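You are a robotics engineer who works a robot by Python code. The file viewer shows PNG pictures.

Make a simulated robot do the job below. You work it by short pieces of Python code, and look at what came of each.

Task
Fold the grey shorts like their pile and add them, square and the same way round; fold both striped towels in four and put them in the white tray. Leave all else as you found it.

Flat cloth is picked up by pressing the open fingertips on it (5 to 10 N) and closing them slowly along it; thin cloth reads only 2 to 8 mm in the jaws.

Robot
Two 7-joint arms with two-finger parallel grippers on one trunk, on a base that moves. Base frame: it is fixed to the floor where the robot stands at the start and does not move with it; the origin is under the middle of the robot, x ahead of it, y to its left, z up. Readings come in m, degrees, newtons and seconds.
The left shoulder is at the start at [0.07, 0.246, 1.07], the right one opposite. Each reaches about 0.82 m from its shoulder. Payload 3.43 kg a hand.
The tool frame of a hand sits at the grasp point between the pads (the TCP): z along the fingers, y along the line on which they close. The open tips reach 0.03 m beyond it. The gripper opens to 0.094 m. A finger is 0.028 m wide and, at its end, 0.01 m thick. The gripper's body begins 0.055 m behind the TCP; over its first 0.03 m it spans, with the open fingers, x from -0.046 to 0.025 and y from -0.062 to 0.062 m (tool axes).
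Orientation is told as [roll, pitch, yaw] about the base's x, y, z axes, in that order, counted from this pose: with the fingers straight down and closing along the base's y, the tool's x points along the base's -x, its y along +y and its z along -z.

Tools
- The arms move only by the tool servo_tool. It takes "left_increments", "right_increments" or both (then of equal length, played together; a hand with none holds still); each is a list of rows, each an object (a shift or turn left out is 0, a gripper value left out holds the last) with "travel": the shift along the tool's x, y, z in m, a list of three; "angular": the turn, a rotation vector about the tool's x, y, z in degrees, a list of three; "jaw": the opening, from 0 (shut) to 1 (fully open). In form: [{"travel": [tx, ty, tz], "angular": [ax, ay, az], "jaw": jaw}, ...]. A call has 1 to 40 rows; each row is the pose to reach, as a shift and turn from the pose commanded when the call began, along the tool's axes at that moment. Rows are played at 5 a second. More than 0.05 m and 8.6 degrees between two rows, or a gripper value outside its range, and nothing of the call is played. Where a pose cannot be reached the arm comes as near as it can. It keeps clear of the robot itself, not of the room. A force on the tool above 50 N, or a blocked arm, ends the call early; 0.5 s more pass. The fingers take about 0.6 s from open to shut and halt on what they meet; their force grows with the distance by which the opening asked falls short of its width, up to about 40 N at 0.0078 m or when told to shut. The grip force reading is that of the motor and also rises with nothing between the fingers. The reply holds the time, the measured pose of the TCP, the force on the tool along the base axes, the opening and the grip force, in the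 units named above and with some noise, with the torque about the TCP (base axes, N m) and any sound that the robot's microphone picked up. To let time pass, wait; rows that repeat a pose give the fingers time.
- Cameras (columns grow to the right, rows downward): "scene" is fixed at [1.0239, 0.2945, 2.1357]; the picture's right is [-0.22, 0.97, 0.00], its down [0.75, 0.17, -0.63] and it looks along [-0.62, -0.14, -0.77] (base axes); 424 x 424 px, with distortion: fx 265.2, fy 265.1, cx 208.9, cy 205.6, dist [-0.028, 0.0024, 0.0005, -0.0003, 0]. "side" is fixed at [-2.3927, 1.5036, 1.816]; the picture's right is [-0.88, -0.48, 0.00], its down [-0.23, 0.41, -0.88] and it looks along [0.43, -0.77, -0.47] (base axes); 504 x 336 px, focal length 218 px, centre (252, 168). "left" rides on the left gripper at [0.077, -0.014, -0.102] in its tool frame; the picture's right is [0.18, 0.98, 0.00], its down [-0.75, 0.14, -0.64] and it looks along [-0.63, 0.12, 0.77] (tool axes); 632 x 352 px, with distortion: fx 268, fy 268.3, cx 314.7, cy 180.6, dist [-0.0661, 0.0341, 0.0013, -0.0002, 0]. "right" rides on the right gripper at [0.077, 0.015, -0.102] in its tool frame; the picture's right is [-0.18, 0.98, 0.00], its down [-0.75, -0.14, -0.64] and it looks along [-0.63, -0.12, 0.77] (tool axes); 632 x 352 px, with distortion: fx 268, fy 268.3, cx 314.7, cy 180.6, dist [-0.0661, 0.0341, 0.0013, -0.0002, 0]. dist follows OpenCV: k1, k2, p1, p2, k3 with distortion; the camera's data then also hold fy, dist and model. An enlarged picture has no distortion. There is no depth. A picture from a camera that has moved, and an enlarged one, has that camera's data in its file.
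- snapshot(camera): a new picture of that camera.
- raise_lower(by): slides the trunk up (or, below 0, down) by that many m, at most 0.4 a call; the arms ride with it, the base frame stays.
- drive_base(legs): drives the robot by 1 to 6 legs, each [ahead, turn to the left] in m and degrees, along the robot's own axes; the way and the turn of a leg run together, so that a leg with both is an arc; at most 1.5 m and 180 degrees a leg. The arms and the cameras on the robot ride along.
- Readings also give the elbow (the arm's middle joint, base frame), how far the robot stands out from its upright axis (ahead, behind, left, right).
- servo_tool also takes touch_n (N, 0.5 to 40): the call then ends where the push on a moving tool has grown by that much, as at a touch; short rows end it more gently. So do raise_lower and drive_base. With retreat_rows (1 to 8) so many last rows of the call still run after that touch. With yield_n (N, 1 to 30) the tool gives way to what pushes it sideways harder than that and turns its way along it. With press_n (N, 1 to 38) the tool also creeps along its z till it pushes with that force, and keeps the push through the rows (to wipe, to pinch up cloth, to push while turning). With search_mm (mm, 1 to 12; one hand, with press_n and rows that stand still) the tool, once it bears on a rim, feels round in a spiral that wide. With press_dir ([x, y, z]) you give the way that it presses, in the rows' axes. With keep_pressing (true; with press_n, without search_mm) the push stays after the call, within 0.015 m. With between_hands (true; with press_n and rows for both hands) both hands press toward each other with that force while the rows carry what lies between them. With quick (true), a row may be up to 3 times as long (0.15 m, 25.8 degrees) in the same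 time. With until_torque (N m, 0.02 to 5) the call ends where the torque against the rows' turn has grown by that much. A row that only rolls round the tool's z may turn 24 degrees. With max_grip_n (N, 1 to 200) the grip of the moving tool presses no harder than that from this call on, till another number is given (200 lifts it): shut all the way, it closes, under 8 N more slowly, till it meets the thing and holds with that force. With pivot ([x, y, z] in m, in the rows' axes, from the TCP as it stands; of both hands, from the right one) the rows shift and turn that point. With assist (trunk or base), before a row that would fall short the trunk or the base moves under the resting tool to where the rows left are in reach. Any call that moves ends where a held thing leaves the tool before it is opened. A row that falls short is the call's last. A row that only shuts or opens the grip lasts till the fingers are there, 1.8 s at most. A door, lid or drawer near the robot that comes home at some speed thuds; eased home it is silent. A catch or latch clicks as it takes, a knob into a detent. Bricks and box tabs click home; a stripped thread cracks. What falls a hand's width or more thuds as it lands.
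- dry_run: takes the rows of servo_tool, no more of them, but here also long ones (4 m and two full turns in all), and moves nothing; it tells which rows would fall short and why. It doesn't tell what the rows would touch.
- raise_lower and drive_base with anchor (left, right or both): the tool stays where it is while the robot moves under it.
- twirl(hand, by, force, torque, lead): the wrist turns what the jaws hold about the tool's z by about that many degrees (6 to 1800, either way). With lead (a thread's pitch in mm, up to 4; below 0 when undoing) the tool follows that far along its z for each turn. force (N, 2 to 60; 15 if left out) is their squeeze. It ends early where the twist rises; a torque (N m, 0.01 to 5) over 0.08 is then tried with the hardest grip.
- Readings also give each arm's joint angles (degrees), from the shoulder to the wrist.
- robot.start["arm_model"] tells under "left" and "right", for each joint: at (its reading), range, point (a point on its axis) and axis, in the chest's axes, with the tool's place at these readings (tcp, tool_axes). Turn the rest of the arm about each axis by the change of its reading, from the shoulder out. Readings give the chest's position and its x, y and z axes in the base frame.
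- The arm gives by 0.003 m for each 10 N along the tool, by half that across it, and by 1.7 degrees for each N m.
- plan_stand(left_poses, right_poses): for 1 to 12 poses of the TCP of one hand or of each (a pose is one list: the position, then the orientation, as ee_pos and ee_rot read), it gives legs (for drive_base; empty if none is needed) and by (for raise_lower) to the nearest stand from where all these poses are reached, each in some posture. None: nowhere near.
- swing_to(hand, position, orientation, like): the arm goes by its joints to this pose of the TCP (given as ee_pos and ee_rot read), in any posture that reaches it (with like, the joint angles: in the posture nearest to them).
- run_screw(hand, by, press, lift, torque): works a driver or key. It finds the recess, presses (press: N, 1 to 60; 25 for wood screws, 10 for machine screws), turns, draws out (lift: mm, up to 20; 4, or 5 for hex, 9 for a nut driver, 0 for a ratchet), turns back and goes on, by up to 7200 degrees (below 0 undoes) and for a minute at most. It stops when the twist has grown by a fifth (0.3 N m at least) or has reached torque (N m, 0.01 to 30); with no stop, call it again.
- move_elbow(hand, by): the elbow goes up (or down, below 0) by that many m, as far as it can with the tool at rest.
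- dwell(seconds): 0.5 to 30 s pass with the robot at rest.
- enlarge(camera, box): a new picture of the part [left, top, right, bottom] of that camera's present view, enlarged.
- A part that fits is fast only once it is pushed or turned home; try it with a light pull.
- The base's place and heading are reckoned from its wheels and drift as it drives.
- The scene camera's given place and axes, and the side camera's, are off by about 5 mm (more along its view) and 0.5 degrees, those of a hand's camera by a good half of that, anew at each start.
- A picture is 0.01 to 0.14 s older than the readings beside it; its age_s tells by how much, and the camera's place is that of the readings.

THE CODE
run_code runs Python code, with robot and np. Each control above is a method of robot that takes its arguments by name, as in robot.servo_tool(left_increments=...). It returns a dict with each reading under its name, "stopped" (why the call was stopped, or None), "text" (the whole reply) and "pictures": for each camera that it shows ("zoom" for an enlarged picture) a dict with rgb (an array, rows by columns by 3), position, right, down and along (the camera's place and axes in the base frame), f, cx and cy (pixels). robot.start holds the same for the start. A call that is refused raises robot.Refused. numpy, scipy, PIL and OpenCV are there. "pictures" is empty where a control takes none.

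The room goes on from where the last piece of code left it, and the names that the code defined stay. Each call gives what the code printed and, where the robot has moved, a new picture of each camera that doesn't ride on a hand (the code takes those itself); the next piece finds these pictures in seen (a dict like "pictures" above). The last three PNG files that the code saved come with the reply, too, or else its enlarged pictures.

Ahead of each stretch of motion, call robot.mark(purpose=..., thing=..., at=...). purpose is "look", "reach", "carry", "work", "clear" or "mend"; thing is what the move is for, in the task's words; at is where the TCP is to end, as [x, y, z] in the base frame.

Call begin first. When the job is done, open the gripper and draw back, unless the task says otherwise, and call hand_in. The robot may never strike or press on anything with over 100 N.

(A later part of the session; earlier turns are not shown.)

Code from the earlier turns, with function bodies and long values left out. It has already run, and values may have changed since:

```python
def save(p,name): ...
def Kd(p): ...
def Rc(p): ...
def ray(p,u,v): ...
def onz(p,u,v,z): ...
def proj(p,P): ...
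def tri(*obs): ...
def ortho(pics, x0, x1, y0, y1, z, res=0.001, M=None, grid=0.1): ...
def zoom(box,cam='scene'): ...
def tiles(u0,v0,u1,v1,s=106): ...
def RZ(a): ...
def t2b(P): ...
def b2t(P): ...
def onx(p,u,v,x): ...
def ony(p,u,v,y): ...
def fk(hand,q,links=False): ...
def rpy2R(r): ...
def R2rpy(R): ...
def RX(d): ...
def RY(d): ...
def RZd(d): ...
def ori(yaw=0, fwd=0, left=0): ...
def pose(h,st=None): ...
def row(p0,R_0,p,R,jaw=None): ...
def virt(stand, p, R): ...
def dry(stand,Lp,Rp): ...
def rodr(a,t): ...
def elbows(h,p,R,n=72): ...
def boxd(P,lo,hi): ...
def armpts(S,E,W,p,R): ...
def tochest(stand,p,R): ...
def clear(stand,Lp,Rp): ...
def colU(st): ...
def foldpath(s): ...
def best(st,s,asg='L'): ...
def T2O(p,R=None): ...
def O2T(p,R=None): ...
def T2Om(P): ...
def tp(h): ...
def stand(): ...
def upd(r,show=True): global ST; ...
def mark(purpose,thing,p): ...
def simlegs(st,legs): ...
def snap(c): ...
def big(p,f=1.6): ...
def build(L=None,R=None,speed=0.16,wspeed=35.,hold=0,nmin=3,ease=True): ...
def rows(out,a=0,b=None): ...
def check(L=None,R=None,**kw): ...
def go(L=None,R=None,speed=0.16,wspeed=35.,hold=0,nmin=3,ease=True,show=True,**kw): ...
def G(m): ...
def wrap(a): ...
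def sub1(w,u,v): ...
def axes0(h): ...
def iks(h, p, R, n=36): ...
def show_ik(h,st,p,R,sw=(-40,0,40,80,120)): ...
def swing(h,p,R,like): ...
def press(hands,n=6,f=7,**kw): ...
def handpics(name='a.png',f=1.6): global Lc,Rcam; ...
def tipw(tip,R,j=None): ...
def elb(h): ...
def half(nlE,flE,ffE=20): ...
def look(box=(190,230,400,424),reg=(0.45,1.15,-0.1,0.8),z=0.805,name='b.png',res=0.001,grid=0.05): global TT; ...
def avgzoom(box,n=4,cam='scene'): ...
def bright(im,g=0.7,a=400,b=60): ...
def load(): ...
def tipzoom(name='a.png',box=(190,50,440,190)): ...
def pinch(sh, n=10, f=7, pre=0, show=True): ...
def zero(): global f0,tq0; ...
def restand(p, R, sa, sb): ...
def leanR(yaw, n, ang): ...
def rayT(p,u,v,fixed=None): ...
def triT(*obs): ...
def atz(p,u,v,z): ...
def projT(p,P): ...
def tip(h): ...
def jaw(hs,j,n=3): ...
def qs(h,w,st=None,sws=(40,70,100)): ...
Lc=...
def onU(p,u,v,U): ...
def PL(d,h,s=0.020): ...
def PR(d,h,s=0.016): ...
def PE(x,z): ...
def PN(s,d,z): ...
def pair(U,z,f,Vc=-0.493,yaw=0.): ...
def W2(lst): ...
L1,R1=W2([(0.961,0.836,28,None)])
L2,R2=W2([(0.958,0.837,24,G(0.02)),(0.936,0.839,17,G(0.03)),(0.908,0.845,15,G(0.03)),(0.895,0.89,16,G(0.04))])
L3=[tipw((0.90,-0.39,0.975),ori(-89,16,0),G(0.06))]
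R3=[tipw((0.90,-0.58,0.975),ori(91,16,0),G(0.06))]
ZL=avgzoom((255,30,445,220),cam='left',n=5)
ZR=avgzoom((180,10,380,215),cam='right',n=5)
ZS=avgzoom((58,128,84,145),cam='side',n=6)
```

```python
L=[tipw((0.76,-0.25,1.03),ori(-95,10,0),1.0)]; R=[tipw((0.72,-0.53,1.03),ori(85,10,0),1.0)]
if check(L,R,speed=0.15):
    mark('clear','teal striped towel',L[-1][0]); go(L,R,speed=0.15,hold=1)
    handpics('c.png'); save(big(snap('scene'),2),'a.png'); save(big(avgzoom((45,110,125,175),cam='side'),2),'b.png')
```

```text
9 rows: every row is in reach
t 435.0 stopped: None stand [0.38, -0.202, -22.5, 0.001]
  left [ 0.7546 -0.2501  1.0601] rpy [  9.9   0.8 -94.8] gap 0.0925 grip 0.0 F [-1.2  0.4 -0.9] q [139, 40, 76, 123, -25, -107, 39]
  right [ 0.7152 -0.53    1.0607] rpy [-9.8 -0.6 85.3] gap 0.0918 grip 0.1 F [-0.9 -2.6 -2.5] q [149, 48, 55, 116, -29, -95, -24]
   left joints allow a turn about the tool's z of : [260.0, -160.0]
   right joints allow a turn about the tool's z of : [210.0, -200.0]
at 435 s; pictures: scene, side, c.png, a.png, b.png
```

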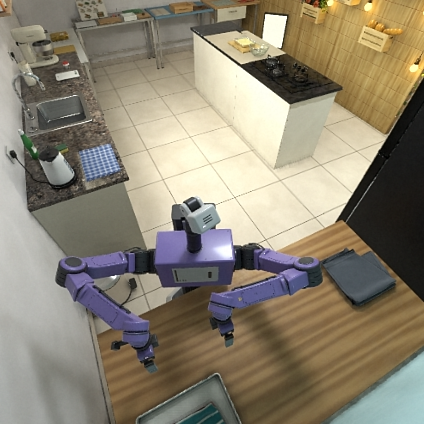

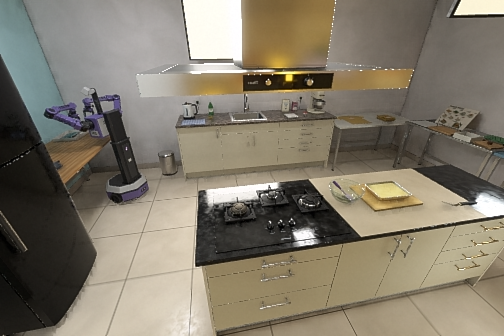

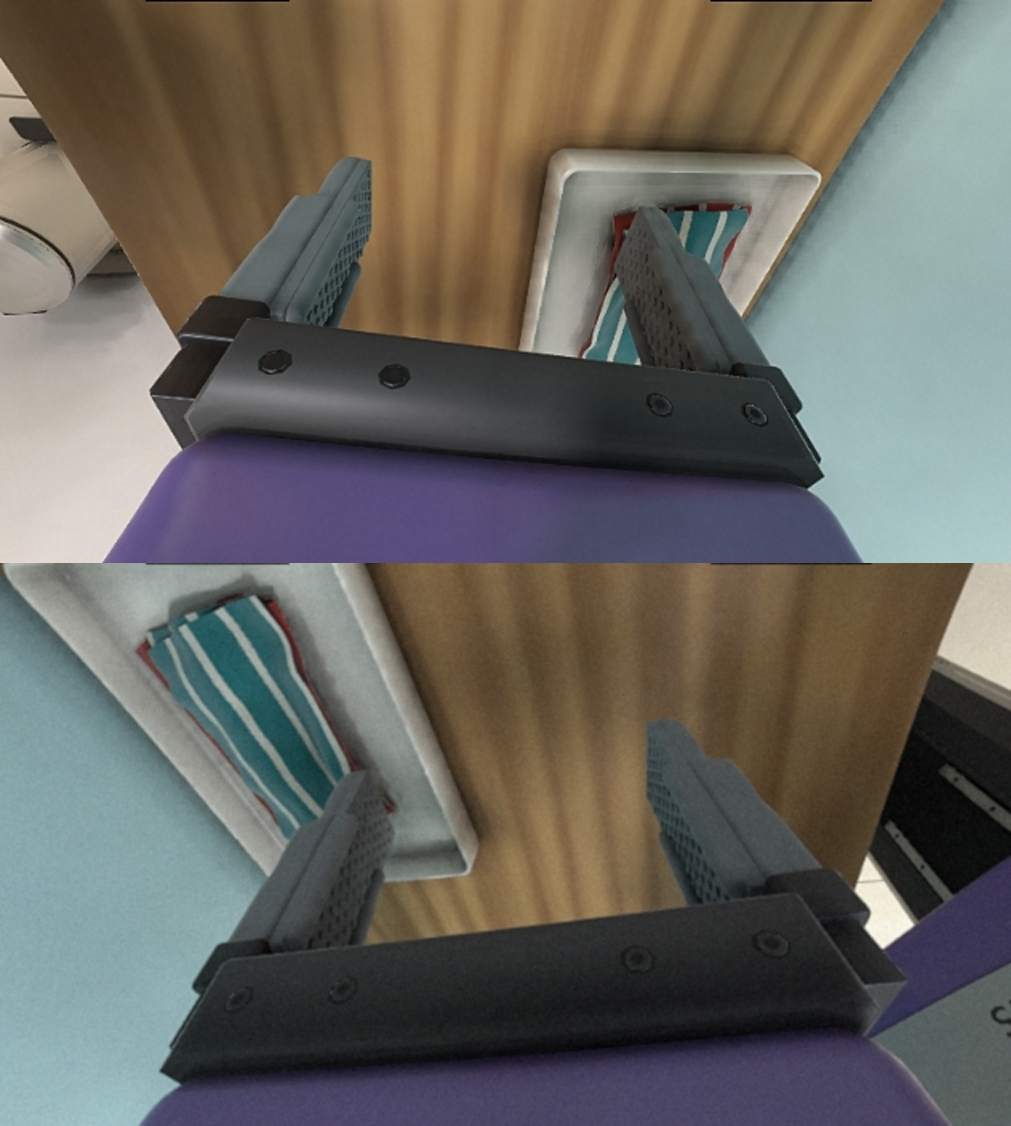

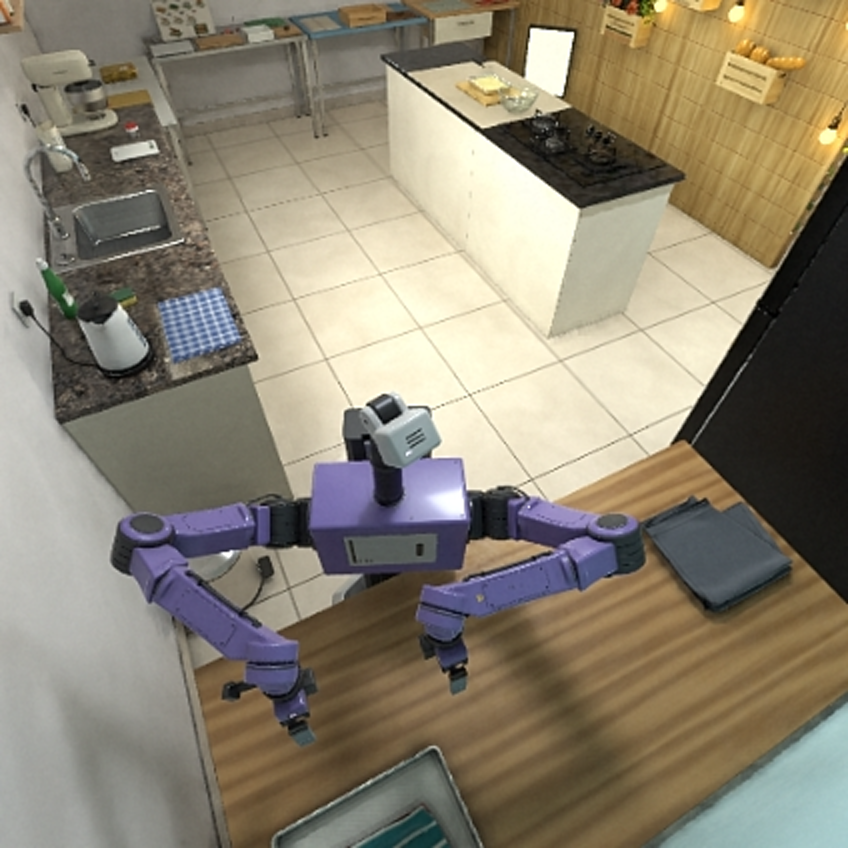

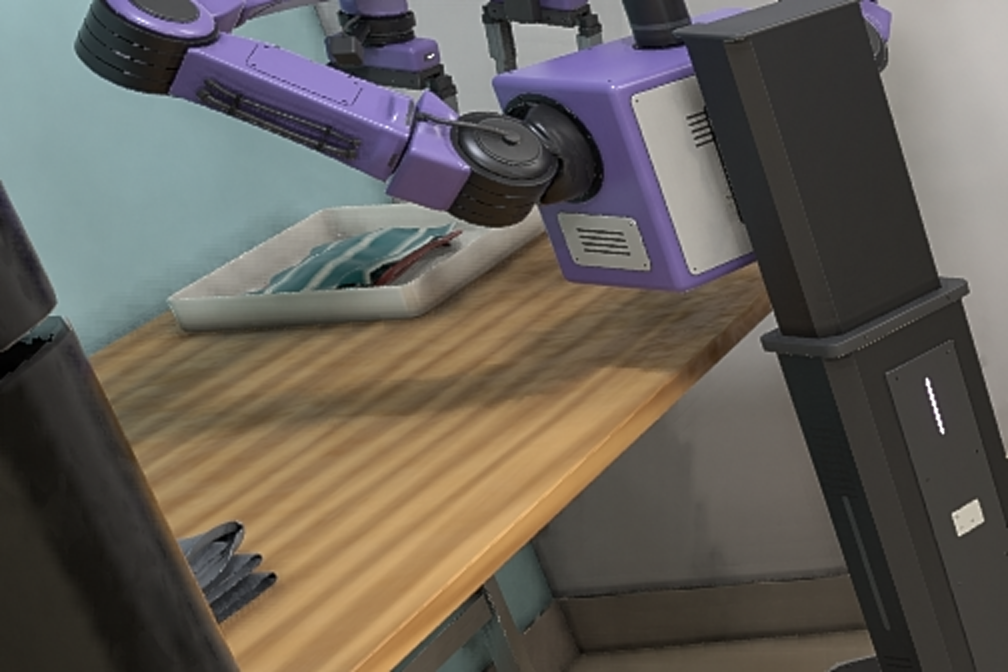

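```python
print(elb('right'),elb('left'))
s0=robot.start['pictures']['scene']; s1=snap('scene')
save(np.hstack([big(s0,1.7),big(s1,1.7)]),'a.png')
save(big(avgzoom((40,235,130,325)),2),'b.png')
```

```text
[ 0.193 -0.446  0.173] [0.237 0.408 0.176]
at 435 s; pictures: a.png, b.png
```

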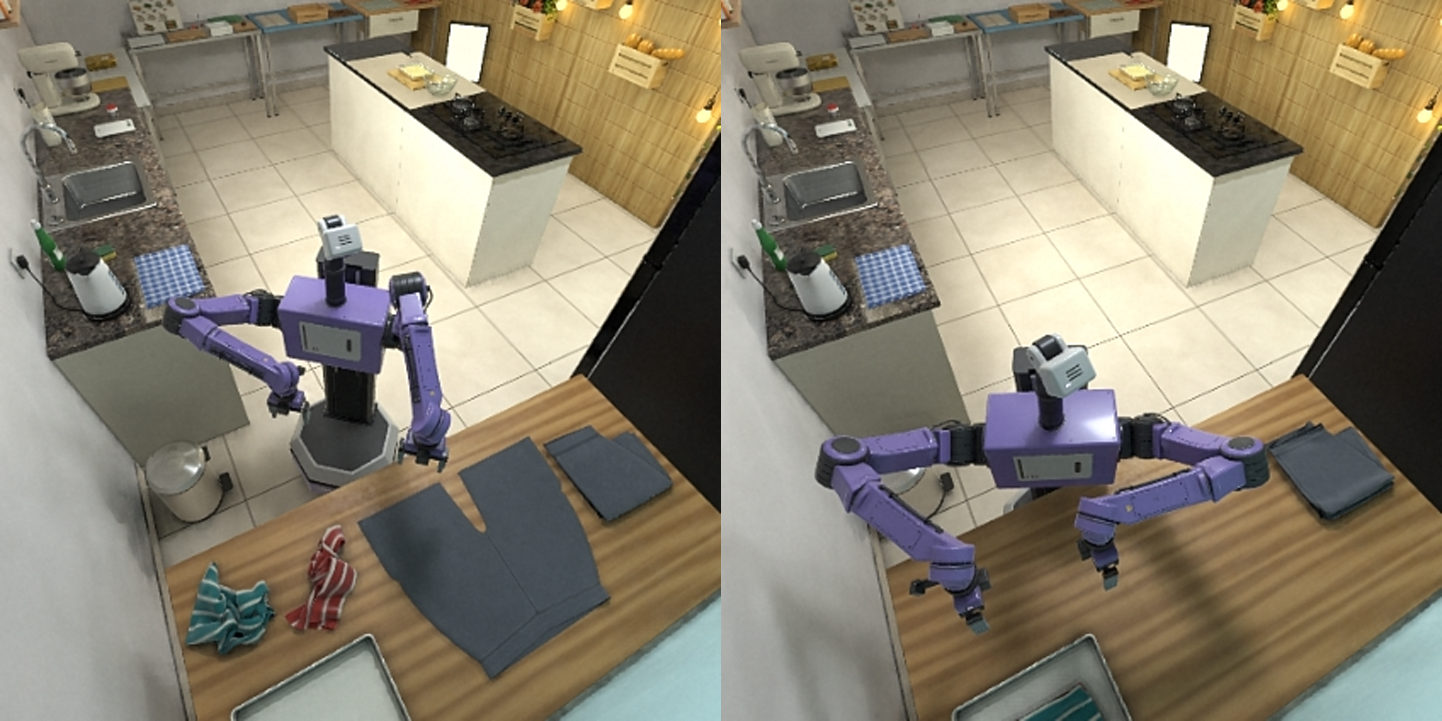

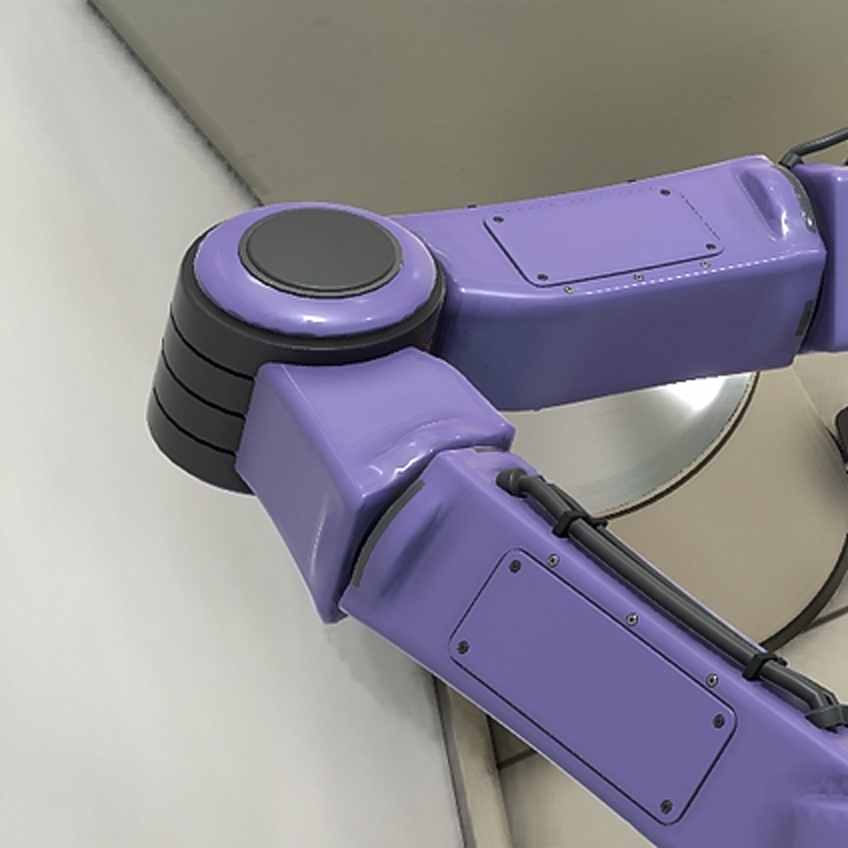

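Request:
hand_in()

```text
Handed in.
```

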